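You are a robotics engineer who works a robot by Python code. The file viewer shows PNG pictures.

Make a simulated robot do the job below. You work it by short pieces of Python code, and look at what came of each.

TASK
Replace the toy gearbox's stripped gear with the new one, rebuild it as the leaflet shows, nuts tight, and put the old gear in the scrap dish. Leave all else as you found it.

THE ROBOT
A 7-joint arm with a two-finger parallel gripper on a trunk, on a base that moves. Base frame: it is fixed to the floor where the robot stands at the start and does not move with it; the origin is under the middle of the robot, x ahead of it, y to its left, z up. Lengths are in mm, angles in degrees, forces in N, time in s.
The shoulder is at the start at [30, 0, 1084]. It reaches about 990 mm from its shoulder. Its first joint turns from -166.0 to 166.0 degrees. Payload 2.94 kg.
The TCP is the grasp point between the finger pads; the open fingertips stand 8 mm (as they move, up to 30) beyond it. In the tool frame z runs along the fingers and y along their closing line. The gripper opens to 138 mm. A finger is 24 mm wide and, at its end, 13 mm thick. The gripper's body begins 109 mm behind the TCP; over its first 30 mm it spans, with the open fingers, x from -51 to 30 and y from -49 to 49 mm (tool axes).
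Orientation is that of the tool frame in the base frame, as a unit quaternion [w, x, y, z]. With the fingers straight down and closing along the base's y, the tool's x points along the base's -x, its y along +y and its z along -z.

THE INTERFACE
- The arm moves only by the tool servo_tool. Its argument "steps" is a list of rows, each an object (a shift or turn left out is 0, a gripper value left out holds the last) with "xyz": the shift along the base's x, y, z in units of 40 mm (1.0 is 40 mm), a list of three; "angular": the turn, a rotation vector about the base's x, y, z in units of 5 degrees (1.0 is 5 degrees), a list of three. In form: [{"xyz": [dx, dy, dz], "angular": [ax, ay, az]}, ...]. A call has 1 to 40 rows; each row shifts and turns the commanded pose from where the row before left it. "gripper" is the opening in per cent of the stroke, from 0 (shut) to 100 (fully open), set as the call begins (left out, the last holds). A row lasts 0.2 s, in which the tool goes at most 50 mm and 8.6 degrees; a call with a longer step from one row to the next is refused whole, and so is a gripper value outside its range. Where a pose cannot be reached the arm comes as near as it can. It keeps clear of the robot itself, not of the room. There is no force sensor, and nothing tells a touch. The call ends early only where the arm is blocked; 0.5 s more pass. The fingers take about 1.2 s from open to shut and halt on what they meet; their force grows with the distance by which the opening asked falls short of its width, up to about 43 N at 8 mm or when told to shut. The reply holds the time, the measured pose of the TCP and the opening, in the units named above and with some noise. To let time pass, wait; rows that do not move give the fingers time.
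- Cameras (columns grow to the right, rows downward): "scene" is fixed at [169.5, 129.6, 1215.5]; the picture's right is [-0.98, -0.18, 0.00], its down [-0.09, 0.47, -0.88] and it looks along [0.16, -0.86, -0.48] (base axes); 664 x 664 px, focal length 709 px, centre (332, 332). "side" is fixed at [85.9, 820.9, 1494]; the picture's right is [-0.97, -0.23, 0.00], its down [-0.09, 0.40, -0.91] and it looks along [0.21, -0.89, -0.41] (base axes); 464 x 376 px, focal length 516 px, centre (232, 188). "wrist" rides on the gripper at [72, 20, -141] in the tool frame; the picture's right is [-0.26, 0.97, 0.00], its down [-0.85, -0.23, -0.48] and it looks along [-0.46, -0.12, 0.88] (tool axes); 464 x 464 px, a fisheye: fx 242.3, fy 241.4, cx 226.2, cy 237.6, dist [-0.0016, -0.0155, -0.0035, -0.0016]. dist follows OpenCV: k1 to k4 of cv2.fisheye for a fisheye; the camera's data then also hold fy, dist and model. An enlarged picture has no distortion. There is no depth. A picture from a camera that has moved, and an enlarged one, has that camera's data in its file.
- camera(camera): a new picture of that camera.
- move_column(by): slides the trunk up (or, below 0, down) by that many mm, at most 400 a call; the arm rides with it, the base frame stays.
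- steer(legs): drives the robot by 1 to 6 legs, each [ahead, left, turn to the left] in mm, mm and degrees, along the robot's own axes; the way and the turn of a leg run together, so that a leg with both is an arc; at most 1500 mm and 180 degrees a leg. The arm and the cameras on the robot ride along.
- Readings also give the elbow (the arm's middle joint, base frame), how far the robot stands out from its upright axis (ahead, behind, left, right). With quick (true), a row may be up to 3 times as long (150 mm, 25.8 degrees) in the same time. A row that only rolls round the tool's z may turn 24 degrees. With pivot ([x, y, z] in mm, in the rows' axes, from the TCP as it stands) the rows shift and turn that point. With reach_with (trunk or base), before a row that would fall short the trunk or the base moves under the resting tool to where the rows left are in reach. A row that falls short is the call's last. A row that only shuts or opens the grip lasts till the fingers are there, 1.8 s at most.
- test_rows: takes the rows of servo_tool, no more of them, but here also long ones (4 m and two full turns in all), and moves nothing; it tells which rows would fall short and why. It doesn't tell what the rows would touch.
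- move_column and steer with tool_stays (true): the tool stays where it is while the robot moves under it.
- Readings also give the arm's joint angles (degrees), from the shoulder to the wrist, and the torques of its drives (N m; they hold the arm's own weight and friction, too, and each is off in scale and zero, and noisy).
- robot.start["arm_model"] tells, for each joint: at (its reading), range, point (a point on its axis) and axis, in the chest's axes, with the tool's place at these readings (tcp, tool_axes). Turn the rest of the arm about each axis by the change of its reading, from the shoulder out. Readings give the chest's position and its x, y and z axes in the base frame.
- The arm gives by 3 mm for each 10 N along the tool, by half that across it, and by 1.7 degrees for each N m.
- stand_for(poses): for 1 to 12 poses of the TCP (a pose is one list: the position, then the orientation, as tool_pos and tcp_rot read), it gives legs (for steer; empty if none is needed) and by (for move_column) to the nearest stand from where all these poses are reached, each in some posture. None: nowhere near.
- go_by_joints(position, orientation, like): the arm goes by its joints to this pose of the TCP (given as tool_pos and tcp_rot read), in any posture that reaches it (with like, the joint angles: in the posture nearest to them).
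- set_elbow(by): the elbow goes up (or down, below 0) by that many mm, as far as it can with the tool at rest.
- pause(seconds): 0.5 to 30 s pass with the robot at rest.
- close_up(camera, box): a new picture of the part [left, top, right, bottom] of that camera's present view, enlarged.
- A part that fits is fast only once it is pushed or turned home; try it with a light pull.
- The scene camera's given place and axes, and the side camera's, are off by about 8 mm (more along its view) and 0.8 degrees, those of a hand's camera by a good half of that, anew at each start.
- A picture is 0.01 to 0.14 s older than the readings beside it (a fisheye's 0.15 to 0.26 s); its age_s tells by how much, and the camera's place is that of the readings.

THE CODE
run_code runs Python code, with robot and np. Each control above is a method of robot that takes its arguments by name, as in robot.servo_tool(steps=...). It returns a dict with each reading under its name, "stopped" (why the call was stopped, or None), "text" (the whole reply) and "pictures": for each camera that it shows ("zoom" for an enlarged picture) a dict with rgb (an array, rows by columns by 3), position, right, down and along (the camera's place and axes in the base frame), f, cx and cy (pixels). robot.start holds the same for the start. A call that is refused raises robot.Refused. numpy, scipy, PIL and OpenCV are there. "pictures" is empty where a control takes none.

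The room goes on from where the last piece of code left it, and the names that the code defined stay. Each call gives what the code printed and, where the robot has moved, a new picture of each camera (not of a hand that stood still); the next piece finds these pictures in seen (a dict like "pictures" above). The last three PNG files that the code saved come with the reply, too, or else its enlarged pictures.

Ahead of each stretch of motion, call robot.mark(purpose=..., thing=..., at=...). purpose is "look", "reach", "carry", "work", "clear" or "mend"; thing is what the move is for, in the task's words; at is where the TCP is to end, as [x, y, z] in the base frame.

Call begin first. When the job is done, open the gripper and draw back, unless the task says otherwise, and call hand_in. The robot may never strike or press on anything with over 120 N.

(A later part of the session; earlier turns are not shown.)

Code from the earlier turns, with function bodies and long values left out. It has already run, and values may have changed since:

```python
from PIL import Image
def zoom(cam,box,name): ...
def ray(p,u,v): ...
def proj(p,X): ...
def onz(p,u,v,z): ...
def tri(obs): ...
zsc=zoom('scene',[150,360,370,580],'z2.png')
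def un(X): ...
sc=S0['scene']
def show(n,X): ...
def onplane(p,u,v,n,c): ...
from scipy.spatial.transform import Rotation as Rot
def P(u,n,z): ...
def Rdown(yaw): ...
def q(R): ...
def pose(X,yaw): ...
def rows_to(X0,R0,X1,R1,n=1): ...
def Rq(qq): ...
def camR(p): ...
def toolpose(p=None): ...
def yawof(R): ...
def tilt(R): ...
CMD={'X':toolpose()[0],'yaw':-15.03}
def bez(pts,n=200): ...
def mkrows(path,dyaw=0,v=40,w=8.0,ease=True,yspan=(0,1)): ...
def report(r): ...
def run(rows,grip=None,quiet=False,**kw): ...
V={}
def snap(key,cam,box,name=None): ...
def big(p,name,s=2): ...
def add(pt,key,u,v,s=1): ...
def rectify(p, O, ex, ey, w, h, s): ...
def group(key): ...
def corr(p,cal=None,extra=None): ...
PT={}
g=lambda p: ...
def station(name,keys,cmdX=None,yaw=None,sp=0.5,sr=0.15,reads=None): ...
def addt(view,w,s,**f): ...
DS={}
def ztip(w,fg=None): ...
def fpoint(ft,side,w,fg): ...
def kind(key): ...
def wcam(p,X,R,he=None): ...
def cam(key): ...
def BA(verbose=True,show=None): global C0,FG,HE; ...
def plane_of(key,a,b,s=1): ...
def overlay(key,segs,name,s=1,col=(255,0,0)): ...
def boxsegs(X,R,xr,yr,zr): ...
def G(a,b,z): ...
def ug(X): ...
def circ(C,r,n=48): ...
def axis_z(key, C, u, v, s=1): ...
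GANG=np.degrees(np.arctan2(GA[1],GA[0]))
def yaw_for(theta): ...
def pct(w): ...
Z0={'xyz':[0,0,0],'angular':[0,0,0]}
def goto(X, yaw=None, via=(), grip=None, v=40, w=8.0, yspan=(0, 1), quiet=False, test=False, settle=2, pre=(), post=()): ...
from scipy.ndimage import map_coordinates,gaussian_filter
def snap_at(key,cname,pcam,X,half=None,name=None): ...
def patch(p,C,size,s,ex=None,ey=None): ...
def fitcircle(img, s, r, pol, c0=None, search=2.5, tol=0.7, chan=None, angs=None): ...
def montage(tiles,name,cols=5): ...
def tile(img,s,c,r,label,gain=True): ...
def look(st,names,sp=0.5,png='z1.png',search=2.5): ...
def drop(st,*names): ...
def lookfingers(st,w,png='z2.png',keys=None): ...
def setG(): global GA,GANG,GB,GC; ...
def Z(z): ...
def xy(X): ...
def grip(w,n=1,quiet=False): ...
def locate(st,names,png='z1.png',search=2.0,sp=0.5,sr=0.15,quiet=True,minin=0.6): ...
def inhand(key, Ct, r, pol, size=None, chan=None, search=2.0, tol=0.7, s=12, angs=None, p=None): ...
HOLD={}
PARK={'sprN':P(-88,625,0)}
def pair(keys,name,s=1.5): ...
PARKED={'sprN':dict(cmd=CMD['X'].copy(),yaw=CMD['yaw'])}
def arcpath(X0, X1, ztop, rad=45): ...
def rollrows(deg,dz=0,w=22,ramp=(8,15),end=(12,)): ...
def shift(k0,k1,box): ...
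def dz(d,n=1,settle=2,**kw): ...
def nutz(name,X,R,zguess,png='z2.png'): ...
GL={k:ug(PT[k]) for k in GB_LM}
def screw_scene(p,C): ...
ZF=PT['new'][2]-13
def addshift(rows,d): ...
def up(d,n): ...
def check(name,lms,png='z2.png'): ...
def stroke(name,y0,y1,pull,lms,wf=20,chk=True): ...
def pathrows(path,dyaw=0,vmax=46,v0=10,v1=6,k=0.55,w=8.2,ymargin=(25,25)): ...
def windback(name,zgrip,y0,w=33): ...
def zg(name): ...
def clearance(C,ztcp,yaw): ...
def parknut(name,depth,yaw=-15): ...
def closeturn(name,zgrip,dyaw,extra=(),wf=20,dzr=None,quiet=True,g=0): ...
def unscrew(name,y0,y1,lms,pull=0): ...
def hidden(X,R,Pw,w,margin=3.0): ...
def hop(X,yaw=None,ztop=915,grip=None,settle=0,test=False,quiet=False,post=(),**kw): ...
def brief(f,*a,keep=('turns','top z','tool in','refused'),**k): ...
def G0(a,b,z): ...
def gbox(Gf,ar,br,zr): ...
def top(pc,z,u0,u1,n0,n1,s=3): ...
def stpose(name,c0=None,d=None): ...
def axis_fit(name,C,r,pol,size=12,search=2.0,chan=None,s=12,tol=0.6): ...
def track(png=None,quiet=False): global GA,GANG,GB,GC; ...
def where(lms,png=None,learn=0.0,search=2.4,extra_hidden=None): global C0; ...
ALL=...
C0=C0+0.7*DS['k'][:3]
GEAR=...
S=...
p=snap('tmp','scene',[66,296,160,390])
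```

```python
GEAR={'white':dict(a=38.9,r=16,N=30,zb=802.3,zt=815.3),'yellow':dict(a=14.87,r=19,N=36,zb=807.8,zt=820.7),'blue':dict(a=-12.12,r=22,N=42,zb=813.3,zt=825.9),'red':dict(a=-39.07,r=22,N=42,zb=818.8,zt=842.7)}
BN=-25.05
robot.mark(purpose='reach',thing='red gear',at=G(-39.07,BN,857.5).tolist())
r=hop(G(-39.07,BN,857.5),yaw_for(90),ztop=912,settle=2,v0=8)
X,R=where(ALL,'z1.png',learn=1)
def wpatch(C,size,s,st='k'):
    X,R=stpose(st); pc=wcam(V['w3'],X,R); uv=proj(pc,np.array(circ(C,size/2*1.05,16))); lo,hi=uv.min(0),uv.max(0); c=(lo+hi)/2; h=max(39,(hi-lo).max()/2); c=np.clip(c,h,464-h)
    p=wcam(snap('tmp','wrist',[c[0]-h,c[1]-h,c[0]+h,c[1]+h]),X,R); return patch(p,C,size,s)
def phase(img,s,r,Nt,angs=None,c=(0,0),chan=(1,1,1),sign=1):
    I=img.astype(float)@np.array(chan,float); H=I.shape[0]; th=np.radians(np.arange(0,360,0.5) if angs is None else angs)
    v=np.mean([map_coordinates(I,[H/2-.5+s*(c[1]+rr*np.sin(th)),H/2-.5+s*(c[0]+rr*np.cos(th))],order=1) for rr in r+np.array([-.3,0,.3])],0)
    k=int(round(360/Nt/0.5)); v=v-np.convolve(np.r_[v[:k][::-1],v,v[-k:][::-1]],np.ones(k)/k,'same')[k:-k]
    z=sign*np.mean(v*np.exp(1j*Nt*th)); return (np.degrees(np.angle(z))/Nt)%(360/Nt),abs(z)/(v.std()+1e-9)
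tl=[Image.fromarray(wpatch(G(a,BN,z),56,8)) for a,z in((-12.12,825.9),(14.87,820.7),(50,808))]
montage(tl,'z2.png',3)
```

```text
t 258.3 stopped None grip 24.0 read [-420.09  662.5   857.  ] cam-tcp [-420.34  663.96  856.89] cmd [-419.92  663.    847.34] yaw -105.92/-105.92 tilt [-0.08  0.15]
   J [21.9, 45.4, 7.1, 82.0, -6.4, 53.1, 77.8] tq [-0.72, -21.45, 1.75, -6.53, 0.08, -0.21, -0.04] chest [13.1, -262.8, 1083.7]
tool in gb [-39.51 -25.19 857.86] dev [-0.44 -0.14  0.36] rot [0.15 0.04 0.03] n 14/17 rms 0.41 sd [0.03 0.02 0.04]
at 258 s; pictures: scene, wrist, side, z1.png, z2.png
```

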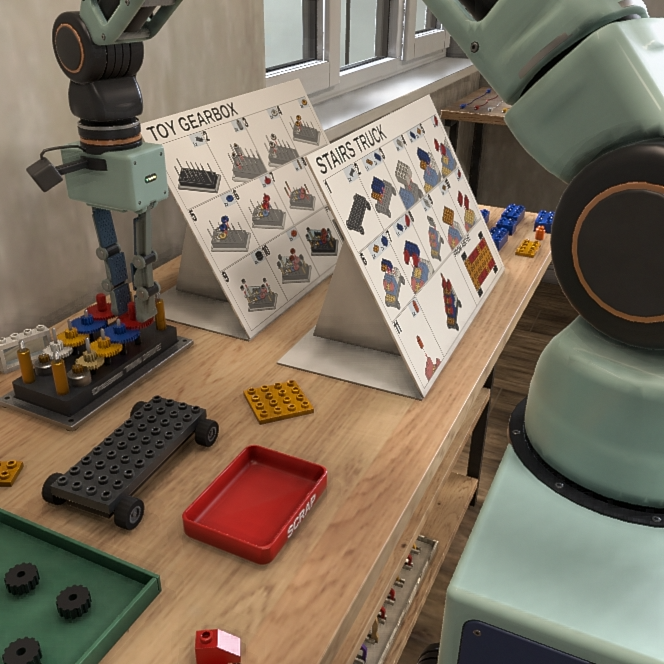

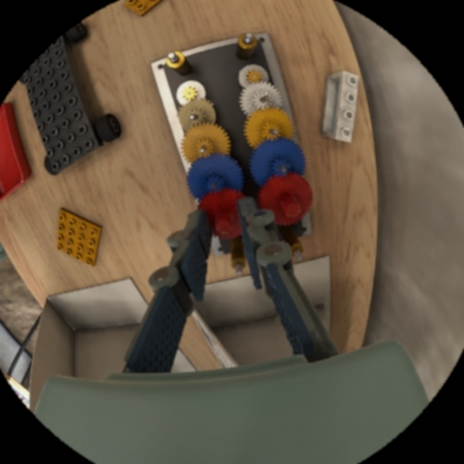

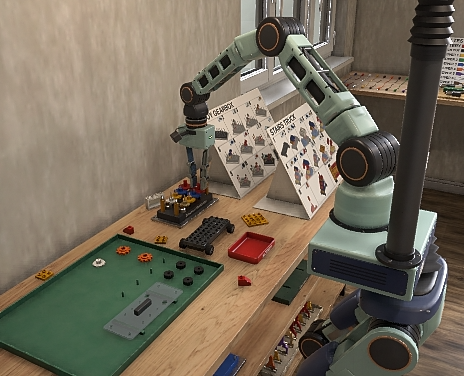

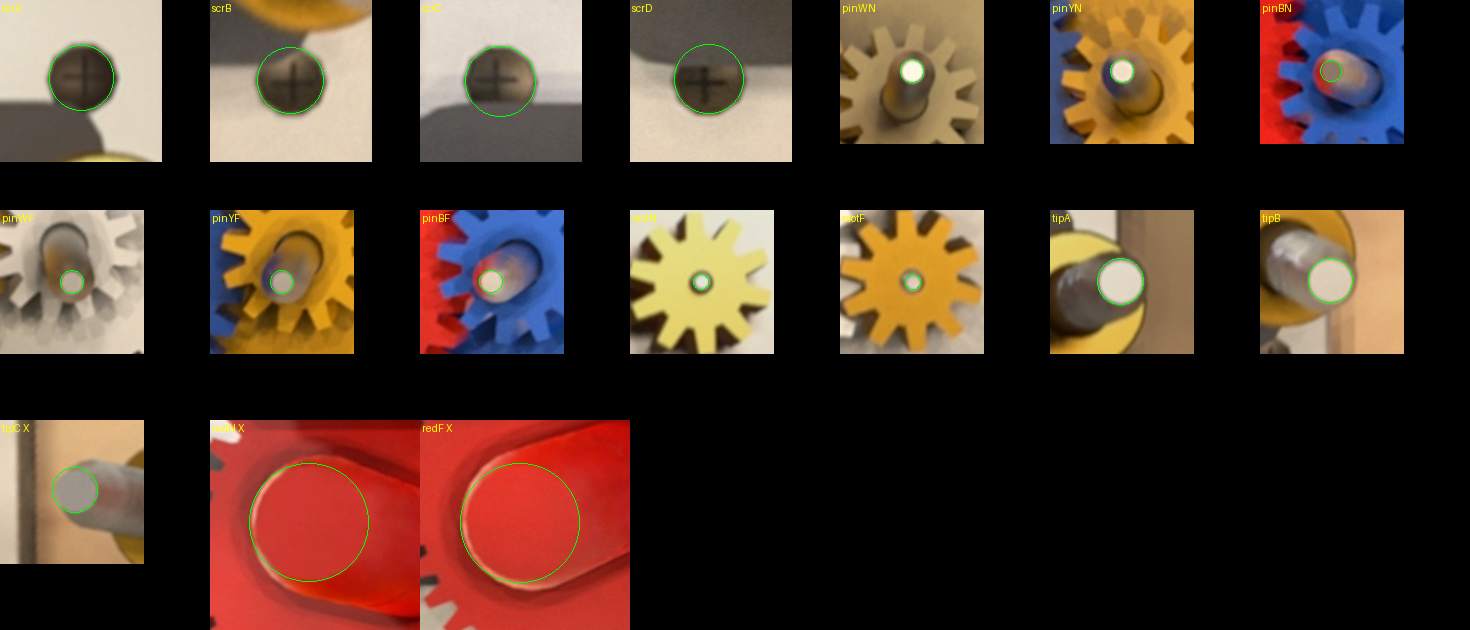

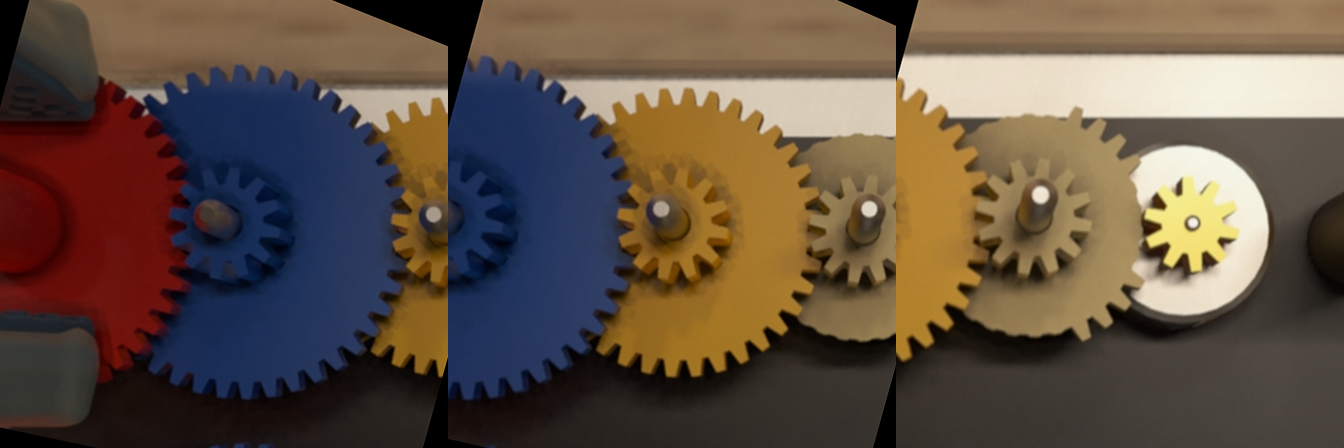

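```python
ALL=[n for n in ALL if n[:3]!='red']
def hpatch(Ct,size,s,key='tmp'):
    # patch in the tool frame: right = tool x, down = tool y (same handedness as the gearbox patches at yaw_for(90))
    I=Rot.identity(); O=np.zeros(3); Ct=np.array(Ct,float); pc=wcam(V['w3'],O,I)
    uv=proj(pc,np.array(circ(Ct,size/2*1.02,16))); lo,hi=uv.min(0),uv.max(0); c=(lo+hi)/2; h=max(39,(hi-lo).max()/2)
    p=wcam(snap(key,'wrist',[c[0]-h,c[1]-h,c[0]+h,c[1]+h]),O,I); return patch(p,Ct,size,s,np.array([1.,0,0]),np.array([0,1.,0]))
def takegear(name,minz=None):
    d=GEAR[name]; r=grip(0,3); X,R=where(ALL)
    Cw=R.inv().apply(G(d['a'],BN,d['zb']+4)-X); Ct=R.inv().apply(G(d['a'],BN,d['zt'])-X)
    HOLD[name]=dict(g=ug(X),Cw=Cw,Ct=Ct,yaw=yawof(R)-GANG,w=r['gripper_width'],img=hpatch(Cw,54,10)); print('wheel top in tool',Cw)
takegear('red')
PARK.update(red=P(-22,635,0),blue=P(38,635,0),yellow=P(95,635,0))
def parkgear(name):
    h=HOLD[name]; zt=ZF+4+h['Cw'][2]-0.2
    robot.mark(purpose='carry',thing=name+' gear',at=(PARK[name]+Z(zt)).tolist())
    r=hop(PARK[name]+Z(zt),ztop=908,v0=2.5,k=0.4,v1=3.5,settle=1)
    a=hpatch(h['Cw'],54,10)
    robot.mark(purpose='clear',thing=name+' gear',at=(PARK[name]+Z(zt)).tolist())
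    r=grip(23,3,quiet=True); b=hpatch(h['Cw'],54,10); PARKED[name]=dict(X=CMD['X']+C0,yaw=CMD['yaw'],img=b)
    montage([Image.fromarray(x).resize((432,432)) for x in (h['img'],a,b)],'z1.png',3); track()
r=goto(CMD['X']+C0+Z(24),v=5,settle=1)
snap('tmp','scene',[66,270,177,381],'z2.png')
Image.fromarray(np.hstack([HOLD['red']['img'],hpatch(HOLD['red']['Cw'],54,10)])).save('z1.png')
```

```text
t 259.5 stopped None grip 11.8 read [-420.09  662.5   856.9 ] cam-tcp [-420.25  663.93  856.89] cmd [-419.92  663.    847.34] yaw -105.92/-105.92 tilt [-0.08  0.15]
   J [21.9, 45.4, 7.1, 82.0, -6.4, 53.1, 77.8] tq [-0.92, -22.04, 1.99, -6.8, 0.16, -0.19, -0.04] chest [13.0, -262.8, 1083.7]
tool in gb [-39.53 -25.24 857.31] dev [-0.03 -0.05 -0.56] rot [0.06 0.03 0.05] n 13/14 rms 0.41 sd [0.03 0.02 0.06]
wheel top in tool [ 0.44  0.23 34.51]
t 261.2 stopped None grip 11.8 read [-421.56  662.8   881.7 ] cam-tcp [-419.45  662.25  880.56] cmd [-419.92  663.    871.34] yaw -106.01/-105.92 tilt [0.   0.13]
   J [21.9, 43.3, 7.1, 81.3, -5.9, 55.8, 77.5] tq [-0.18, -21.14, 1.79, -6.9, 0.12, -0.04, -0.1] chest [13.0, -262.8, 1083.7]
at 261 s; pictures: scene, wrist, side, z2.png, z1.png
```

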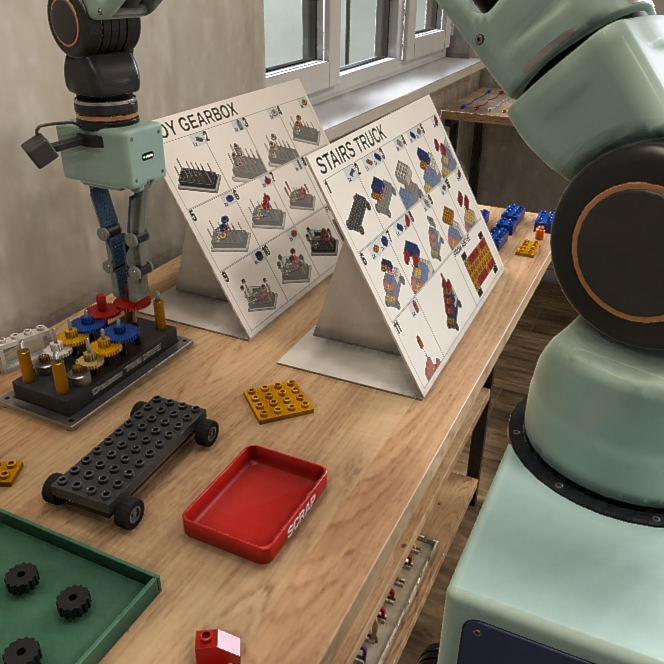

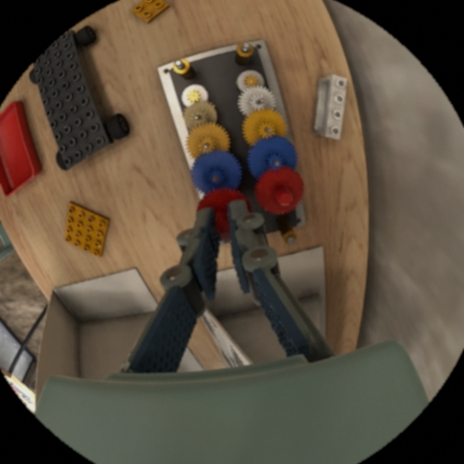

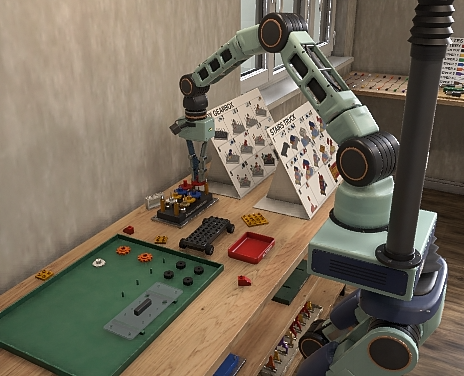

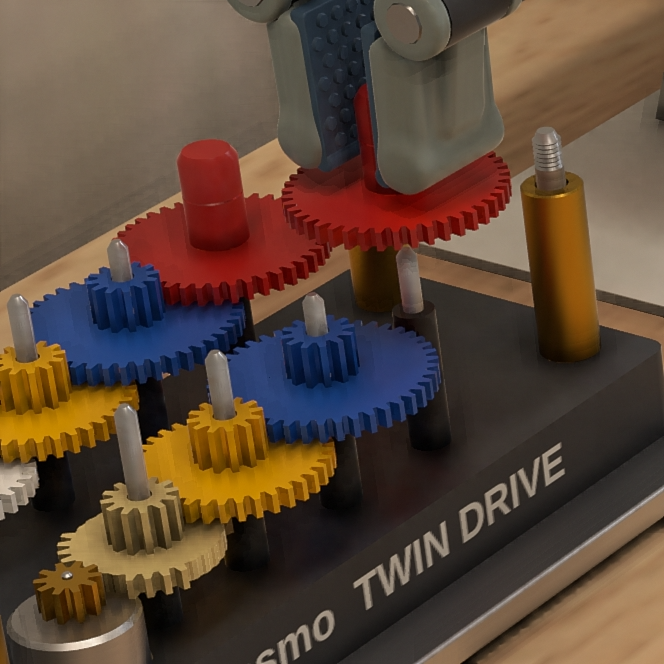

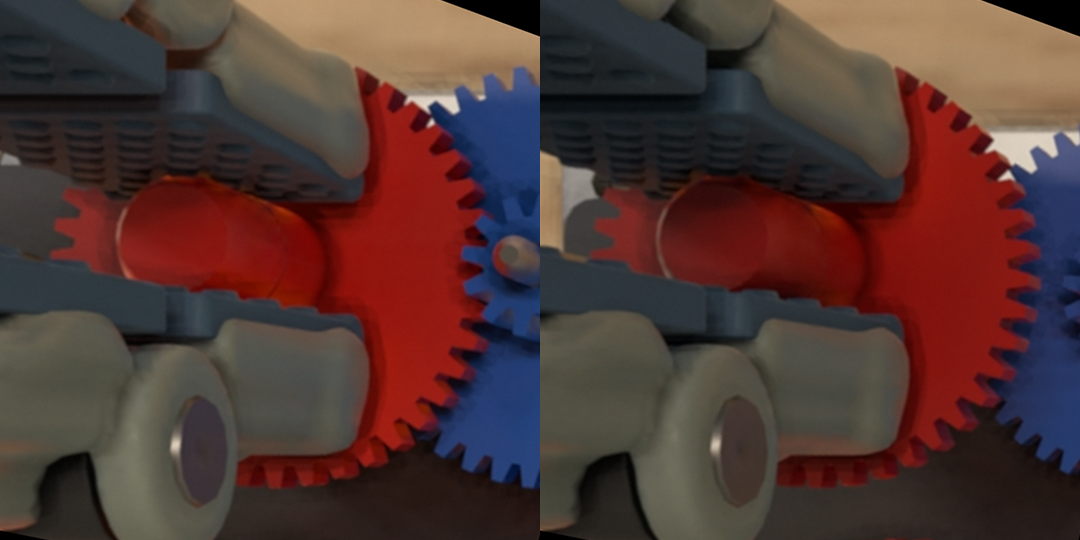

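```python
def arcpath(X0,X1,ztop,rad=45,s0=20,s1=20):
    X0=np.array(X0,float);X1=np.array(X1,float); h=xy(X1-X0); L=np.linalg.norm(h); e=h/L
    A=xy(X0)+Z(ztop);B=xy(X1)+Z(ztop)
    v0=max(1,min(rad*(1+(ztop-X0[2]>80)),ztop-X0[2]-s0)); v1=max(1,min(rad*(1+(ztop-X1[2]>80)),ztop-X1[2]-s1))
    h0=min(L/2,max(v0*1.3,25));h1=min(L/2,max(v1*1.3,25))
    return np.vstack([X0[None],bez([A-Z(v0),A,A+e*h0],30),bez([B-e*h1,B,B-Z(v1)],30),X1[None]])
def hop(X,yaw=None,ztop=915,grip=None,settle=0,test=False,quiet=False,post=(),s0=20,s1=22,**kw):
    dy=0 if yaw is None else yaw-CMD['yaw']
    rows=pathrows(arcpath(CMD['X']+C0,X,ztop,s0=s0,s1=s1),dy,**kw)+list(post)+[Z0]*settle
    t=robot.test_rows(steps=rows[:40])['text']
    if test or not t.startswith('every'):
        print(len(rows),t); print([np.round(un(p)).astype(int).tolist() for p in np.cumsum([r['xyz'] for r in rows],0)*40+CMD['X']+C0])
        if not test: raise RuntimeError('not in reach')
        return
    return run(rows,grip=grip,quiet=quiet)
def parkgear(name,s0=30,v0=2.5):
    h=HOLD[name]; zt=ZF+4+h['Cw'][2]-0.2
    robot.mark(purpose='carry',thing=name+' gear',at=(PARK[name]+Z(zt)).tolist())
    r=hop(PARK[name]+Z(zt),ztop=910,v0=v0,k=0.4,v1=3.5,settle=1,s0=s0)
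    a=hpatch(h['Cw'],54,10)
    robot.mark(purpose='clear',thing=name+' gear',at=(PARK[name]+Z(zt)).tolist())
    r=grip(23,3,quiet=True); b=hpatch(h['Cw'],54,10); PARKED[name]=dict(X=CMD['X']+C0,yaw=CMD['yaw'],img=b)
    montage([Image.fromarray(x).resize((400,400)) for x in (h['img'],a,b)],'z1.png',3); track()
parkgear('red',s0=3,v0=10)
GL['pinRN']=np.r_[-39.07,BN,831.0]; PT['pinRN']=G(*GL['pinRN'])
def reachgear(name):
    d=GEAR[name]; zt=d['zb']+4+1.6+29.5
    robot.mark(purpose='reach',thing=name+' gear',at=G(d['a'],BN,zt).tolist())
    r=hop(G(d['a'],BN,zt),yaw_for(90),ztop=910,settle=2,v0=8,v1=4,s0=30,s1=36)
    return where(ALL,learn=1)
X,R=reachgear('blue')
axis_fit('pinRN',PT['pinRN'],0.95,0).save('z2.png')
```

```text
t 264.9 stopped None grip 11.8 read [-21.93 633.17 801.7 ] cam-tcp [-21.79 635.59 802.99] cmd [-21.48 634.11 790.54] yaw -105.81/-105.92 tilt [0.05 0.07]
   J [-17.1, 49.8, 9.5, 84.5, -9.9, 46.6, 121.0] tq [-0.37, -20.18, 2.03, -5.17, 0.08, -0.18, -0.05] chest [12.3, -262.0, 1082.1]
gearbox shift u,n [0.28 0.73] turn -0.40
t 269.6 stopped None grip 22.7 read [-393.87  663.73  847.8 ] cam-tcp [-393.47  663.86  848.66] cmd [-392.54  663.56  837.88] yaw -105.90/-105.92 tilt [-0.09  0.19]
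   J [19.0, 45.3, 6.7, 83.9, -6.1, 51.3, 80.3] tq [-0.5, -22.02, 1.87, -6.43, 0.06, -0.14, -0.03] chest [13.2, -261.9, 1083.8]
tool in gb [-12.43 -24.6  848.4 ] dev [-0.31  0.45  0.  ] rot [0.17 0.02 0.04] n 14/14 rms 0.37 sd [0.02 0.02 0.04]
pinRN off [-0.7  -0.21] r 0.96 in 0.83 z on axis 832.11 miss 0.05 slope 0.66 hidden
at 270 s; pictures: scene, wrist, side, z1.png, z2.png
```

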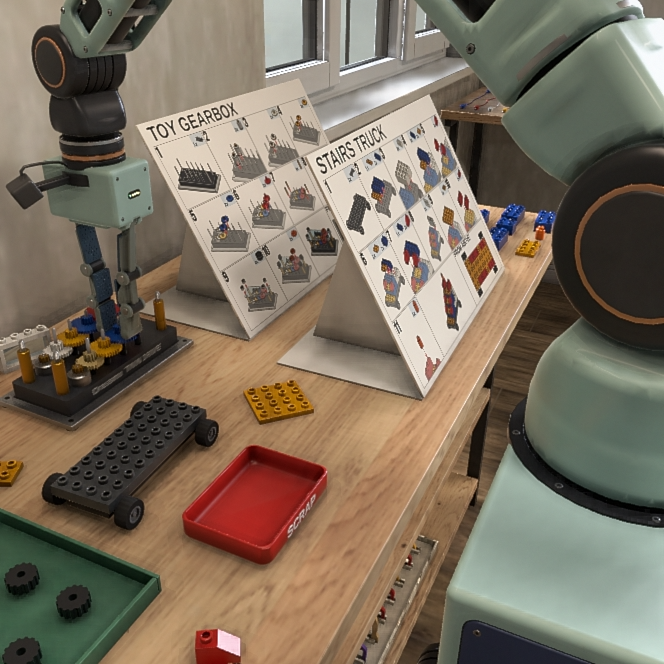

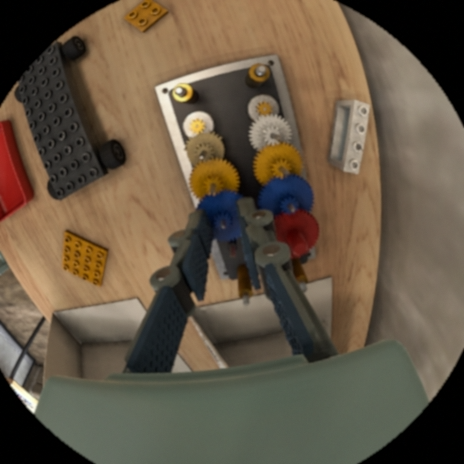

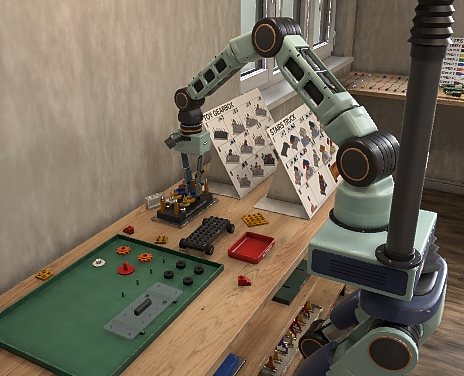

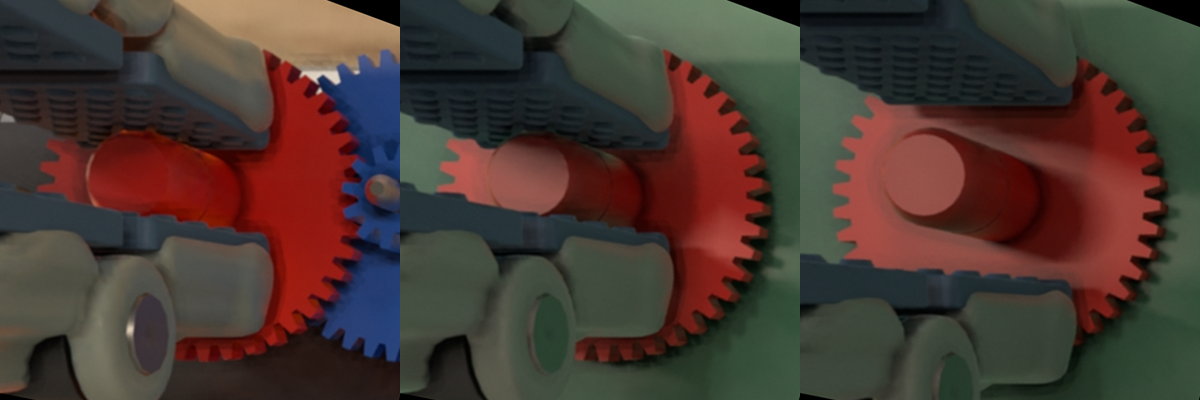

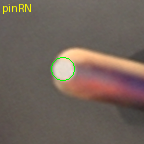

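```python
GL['pinRN']=np.r_[-39.07,BN,832.1]; PT['pinRN']=G(*GL['pinRN']); ALL.append('pinRN')
takegear('blue')
assert 10.5<HOLD['blue']['w']<14.5
parkgear('blue',s0=26)
X,R=reachgear('yellow')
```

```text
t 270.8 stopped None grip 10.8 read [-393.8   663.61  847.8 ] cam-tcp [-393.4   663.74  848.65] cmd [-392.54  663.56  837.88] yaw -105.90/-105.92 tilt [-0.08  0.19]
   J [19.0, 45.3, 6.7, 83.9, -6.1, 51.3, 80.3] tq [-0.75, -21.84, 2.03, -6.76, 0.08, -0.18, -0.01] chest [13.2, -261.9, 1083.8]
tool in gb [-12.21 -24.7  847.72] dev [ 0.21 -0.1  -0.68] rot [0.08 0.01 0.04] n 12/12 rms 0.40 sd [0.02 0.02 0.05]
wheel top in tool [ 0.09 -0.3  30.43]
t 275.5 stopped None grip 10.8 read [ 39.44 634.15 798.2 ] cam-tcp [ 38.98 633.39 797.55] cmd [ 38.83 633.67 786.46] yaw -105.97/-105.92 tilt [-0.05  0.17]
   J [-23.4, 53.8, 8.7, 77.2, -9.2, 49.7, 125.4] tq [-1.06, -21.53, 2.06, -5.41, 0.13, -0.01, 0.01] chest [12.3, -262.0, 1084.7]
gearbox shift u,n [0.27 0.74] turn -0.39
t 280.5 stopped None grip 22.2 read [-366.24  663.64  842.4 ] cam-tcp [-366.89  663.98  842.13] cmd [-365.25  663.52  832.38] yaw -105.83/-105.92 tilt [0.1 0.1]
   J [16.8, 45.0, 7.2, 85.9, -6.7, 49.6, 83.5] tq [-1.02, -21.0, 1.92, -6.14, 0.11, -0.18, -0.03] chest [12.6, -261.9, 1084.7]
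tool in gb [ 15.04 -25.59 842.22] dev [ 0.17 -0.54 -0.68] rot [ 0.12 -0.    0.02] n 12/13 rms 0.49 sd [0.02 0.02 0.04]
at 280 s; pictures: scene, wrist, side, z1.png
```

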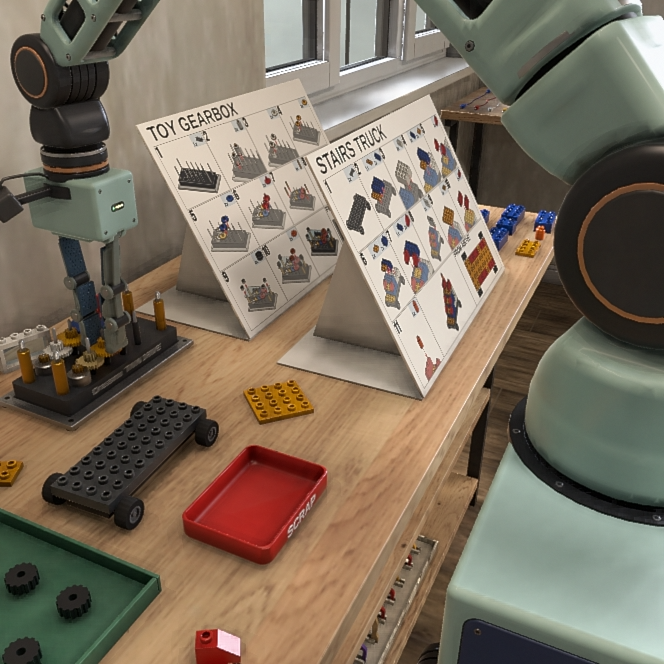

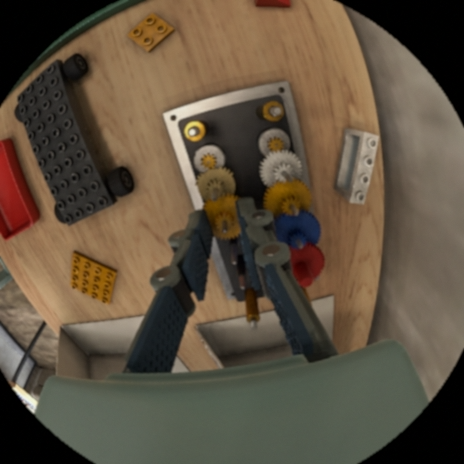

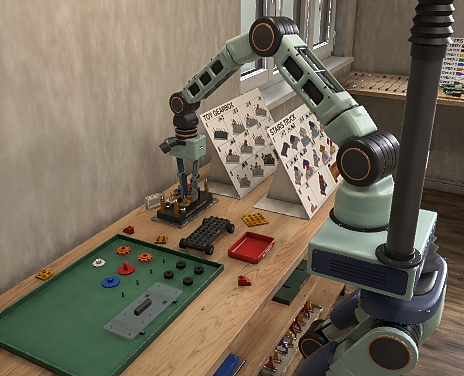

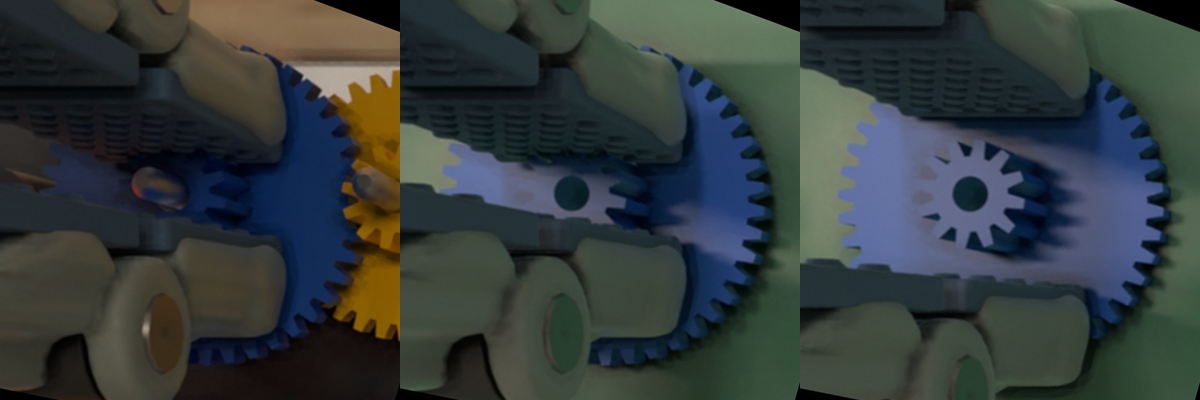

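```python
takegear('yellow')
assert 10<HOLD['yellow']['w']<14.5
parkgear('yellow',s0=31)
X,R=reachgear('white')
```

```text
t 281.6 stopped None grip 10.9 read [-366.26  663.96  842.3 ] cam-tcp [-366.93  664.28  842.01] cmd [-365.25  663.52  832.38] yaw -105.83/-105.92 tilt [0.13 0.1 ]
   J [16.8, 45.0, 7.2, 86.0, -6.7, 49.5, 83.5] tq [-0.21, -20.58, 1.91, -6.06, 0.11, 0.15, -0.01] chest [12.7, -261.9, 1084.7]
tool in gb [ 15.   -25.4  841.93] dev [-0.04  0.19 -0.29] rot [0.   0.05 0.01] n 9/11 rms 0.50 sd [0.02 0.03 0.06]
wheel top in tool [-0.16  0.35 30.13]
t 286.4 stopped None grip 10.9 read [ 95.3  635.47 795.9 ] cam-tcp [ 95.73 634.94 798.07] cmd [ 95.65 634.2  786.84] yaw -105.97/-105.92 tilt [0.02 0.21]
   J [-28.2, 58.4, 9.2, 67.8, -9.5, 54.6, 129.5] tq [-0.75, -24.06, 2.09, -6.42, 0.06, -0.18, -0.09] chest [12.6, -261.9, 1084.7]
gearbox shift u,n [0.29 0.71] turn -0.37
t 291.3 stopped None grip 22.3 read [-341.19  664.77  837.9 ] cam-tcp [-340.46  664.46  839.72] cmd [-341.38  664.38  827.55] yaw -105.90/-105.90 tilt [0.02 0.16]
   J [14.8, 44.7, 7.8, 86.9, -7.3, 49.0, 86.4] tq [-0.43, -21.83, 2.21, -6.01, 0.05, -0.18, -0.04] chest [14.2, -262.8, 1082.7]
tool in gb [ 39.51 -25.03 838.46] dev [0.61 0.02 1.06] rot [0.02 0.03 0.07] n 8/12 rms 0.24 sd [0.02 0.03 0.05]
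at 291 s; pictures: scene, wrist, side, z1.png
```

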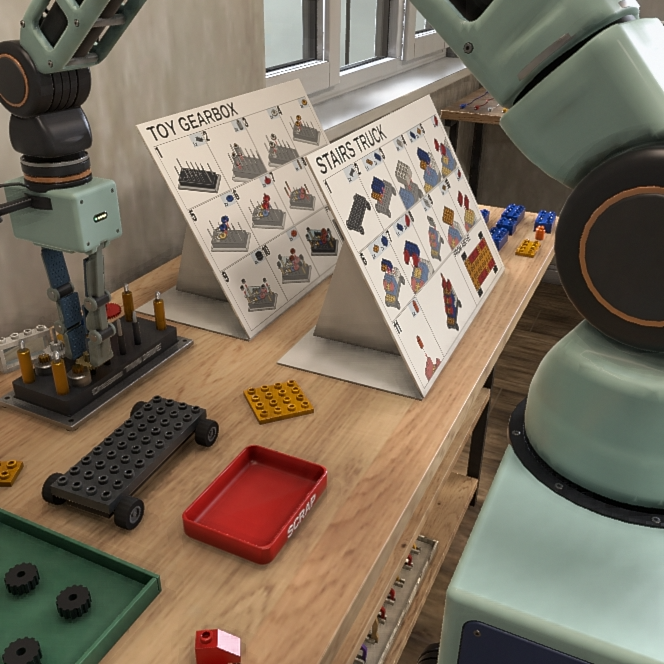

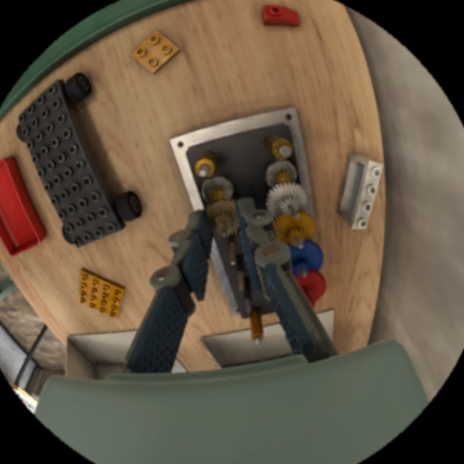

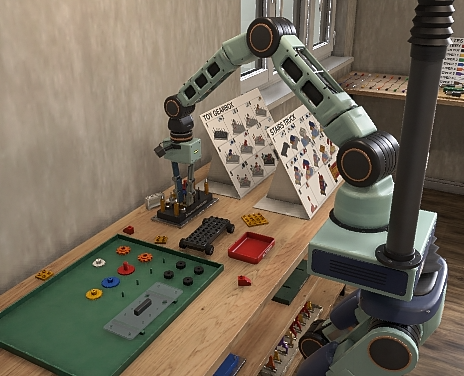

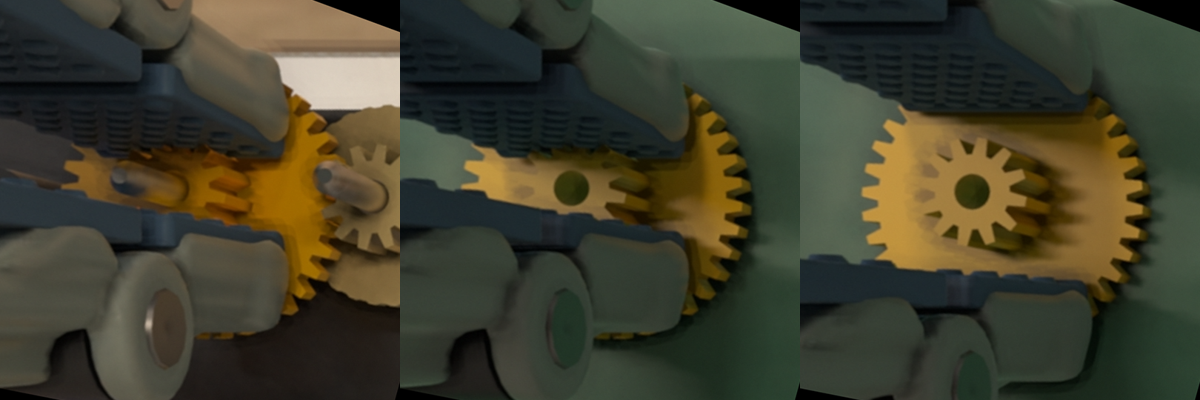

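```python
takegear('white')
cs=[tri([(corr(zsc),*a),(cam('zw1'),*b)])[0] for a,b in [((310,257),(214,185)),((100,470),(349,185)),((352,568),(371,113)),((534,328),(221,112))]]
print([un(c) for c in cs]); DISH=np.mean(cs,0); print(un(DISH))
montage([top(corr(zsc),761,-340,-180,340,480,2.5),top(cam('w1dish'),761,-340,-180,340,480,2.5),top(cam('w3left'),761,-340,-180,340,480,2.5)],'z1.png',3)
```

```text
t 292.5 stopped None grip 10.8 read [-341.19  664.77  837.8 ] cam-tcp [-340.43  664.57  839.71] cmd [-341.38  664.38  827.55] yaw -105.90/-105.90 tilt [0.03 0.16]
   J [14.8, 44.7, 7.8, 86.9, -7.3, 49.0, 86.4] tq [-0.93, -21.11, 1.89, -6.46, 0.1, -0.1, -0.07] chest [14.2, -262.8, 1082.7]
tool in gb [ 39.63 -25.07 838.75] dev [ 0.13 -0.04  0.29] rot [-0.07  0.02  0.06] n 5/8 rms 0.11 sd [0.02 0.03 0.07]
wheel top in tool [-0.74 -0.02 32.45]
[array([-318.12,  440.07,  779.97]), array([-202.98,  439.9 ,  781.74]), array([-203.74,  358.  ,  780.99]), array([-320.25,  359.1 ,  778.3 ])]
[-261.27  399.27  780.25]
at 293 s; pictures: scene, wrist, side, z1.png
```

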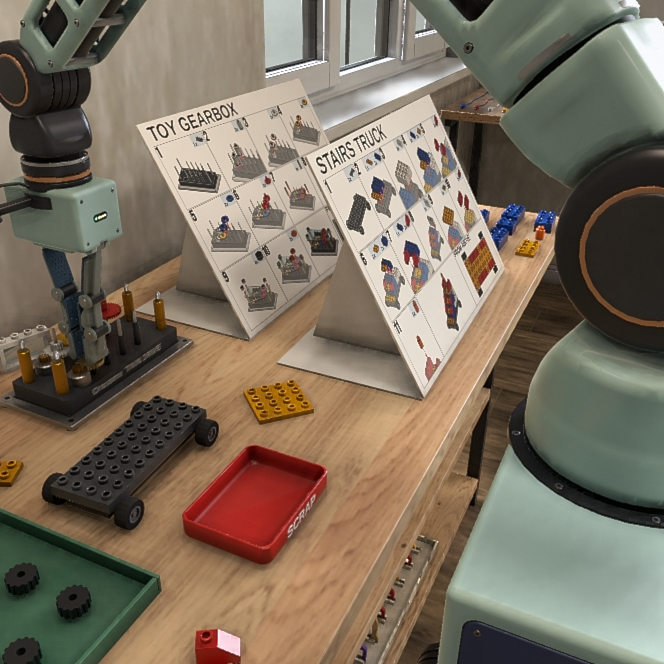

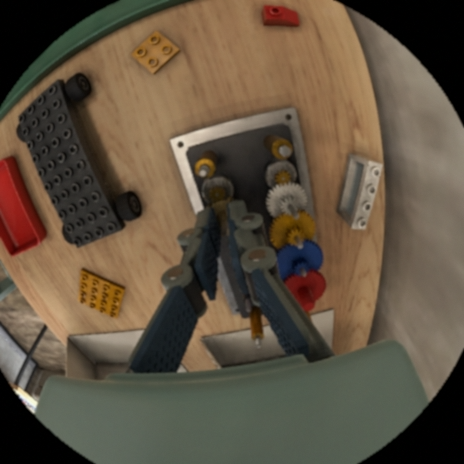

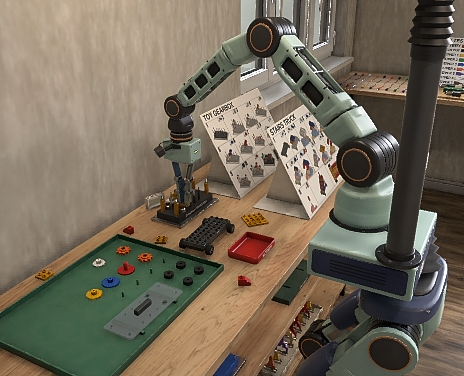

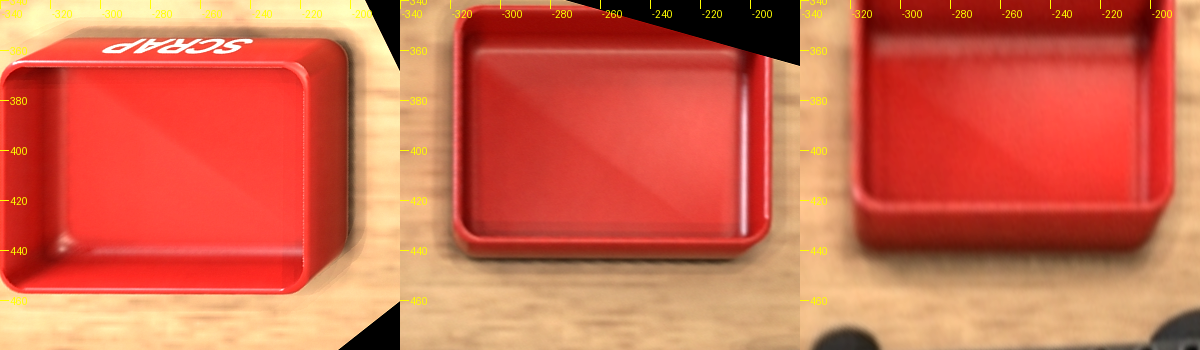

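```python
tg=P(-260,404,799.2)
robot.mark(purpose='carry',thing='old stripped gear',at=tg.tolist())
r=hop(tg,ztop=905,v0=2.5,k=0.4,v1=3.5,settle=1,s0=37,s1=32)
a=hpatch(HOLD['white']['Cw'],54,8)
snap_at('tmp','scene',corr(sc),tg-Z(25),name='z2.png')
Image.fromarray(a).save('z1.png')
```

```text
t 296.4 stopped None grip 10.8 read [-260.43  402.76  799.9 ] cam-tcp [-259.04  400.8   800.59] cmd [-259.95  403.17  788.3 ] yaw -105.96/-105.90 tilt [0.04 0.17]
   J [7.5, 23.2, 5.7, 142.5, -8.7, 14.7, 97.0] tq [-0.56, -10.15, 1.07, -2.25, 0.05, -0.2, -0.06] chest [13.1, -262.3, 1085.8]
at 296 s; pictures: scene, wrist, side, z2.png, z1.png
```

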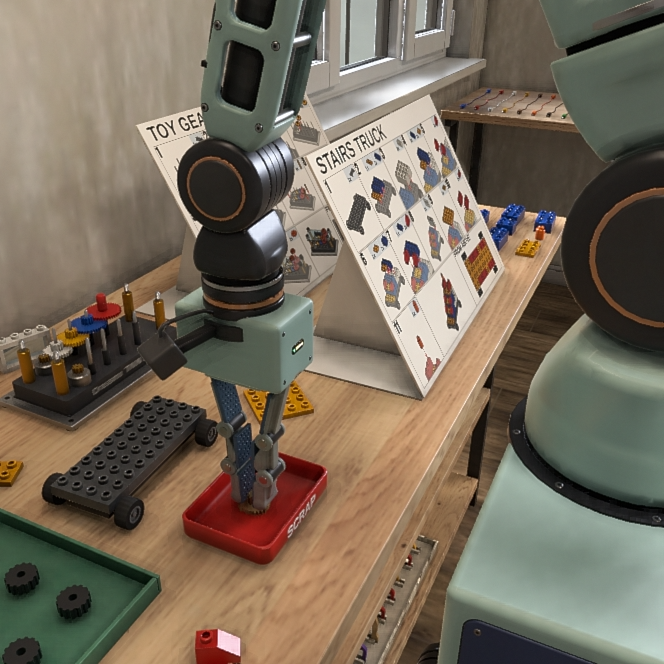

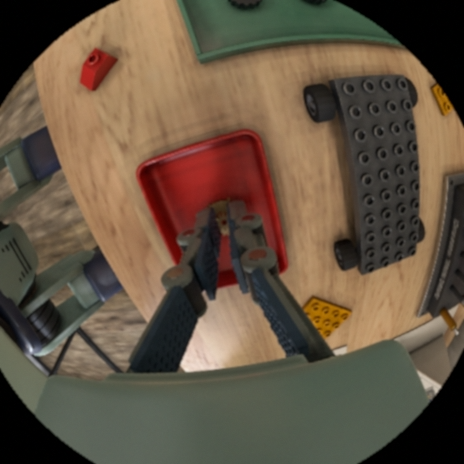

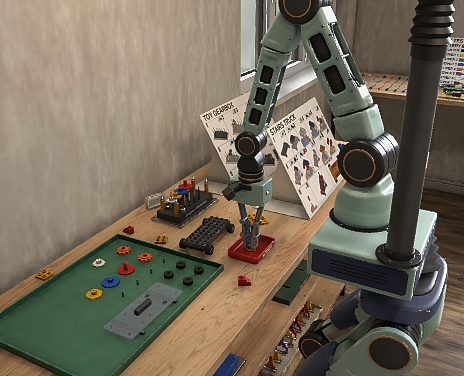

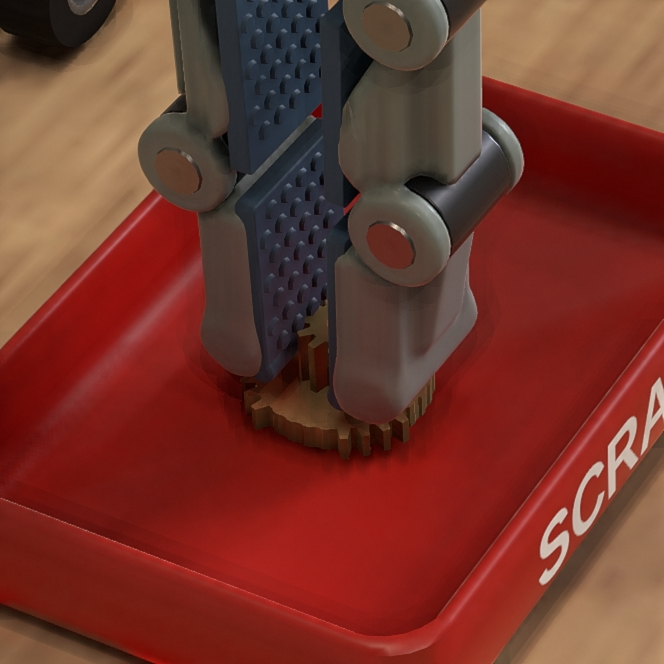

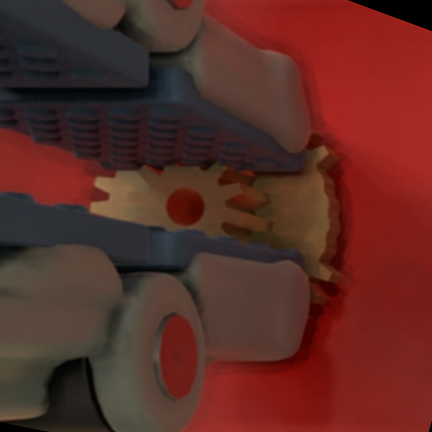

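```python
robot.mark(purpose='clear',thing='old stripped gear',at=tg.tolist())
r=grip(23,2,quiet=True)
NEW=xy(PT['new'])
robot.mark(purpose='reach',thing='new gear',at=(NEW+Z(798)).tolist())
r=hop(NEW+Z(798),ztop=870,v0=8,v1=4,settle=2,s0=26,s1=28)
def bore(zt,r=2.2,search=2.5,pol=1,size=22,s=16,c0=(0,0)):
    img=hpatch([c0[0],c0[1],zt],size,s); c,rr,inl=fitcircle(img,s,r,pol,search=search,tol=.5); print('bore at',c+c0,'z',round(zt,2),'r %.2f in %.2f'%(rr,inl)); return np.r_[c+c0,zt],tile(img,s,c,rr,'')
Cb,t=bore(798-775.8)
montage([t,Image.fromarray(hpatch([0,0,31.2],44,8))],'z1.png')
snap_at('tmp','scene',corr(sc),tg-Z(25),name='z2.png')
```

```text
t 300.9 stopped None grip 23.7 read [-12.62 716.21 798.1 ] cam-tcp [-12.77 715.49 799.4 ] cmd [-12.77 716.28 787.1 ] yaw -105.97/-105.90 tilt [-0.04  0.12]
   J [-15.6, 62.6, 11.5, 59.5, -11.9, 59.1, 118.0] tq [-0.65, -24.93, 2.29, -6.72, 0.08, -0.19, -0.05] chest [13.3, -262.4, 1086.2]
bore at [0.66 0.21] z 22.2 r 2.28 in 1.00
at 301 s; pictures: scene, wrist, side, z1.png, z2.png
```

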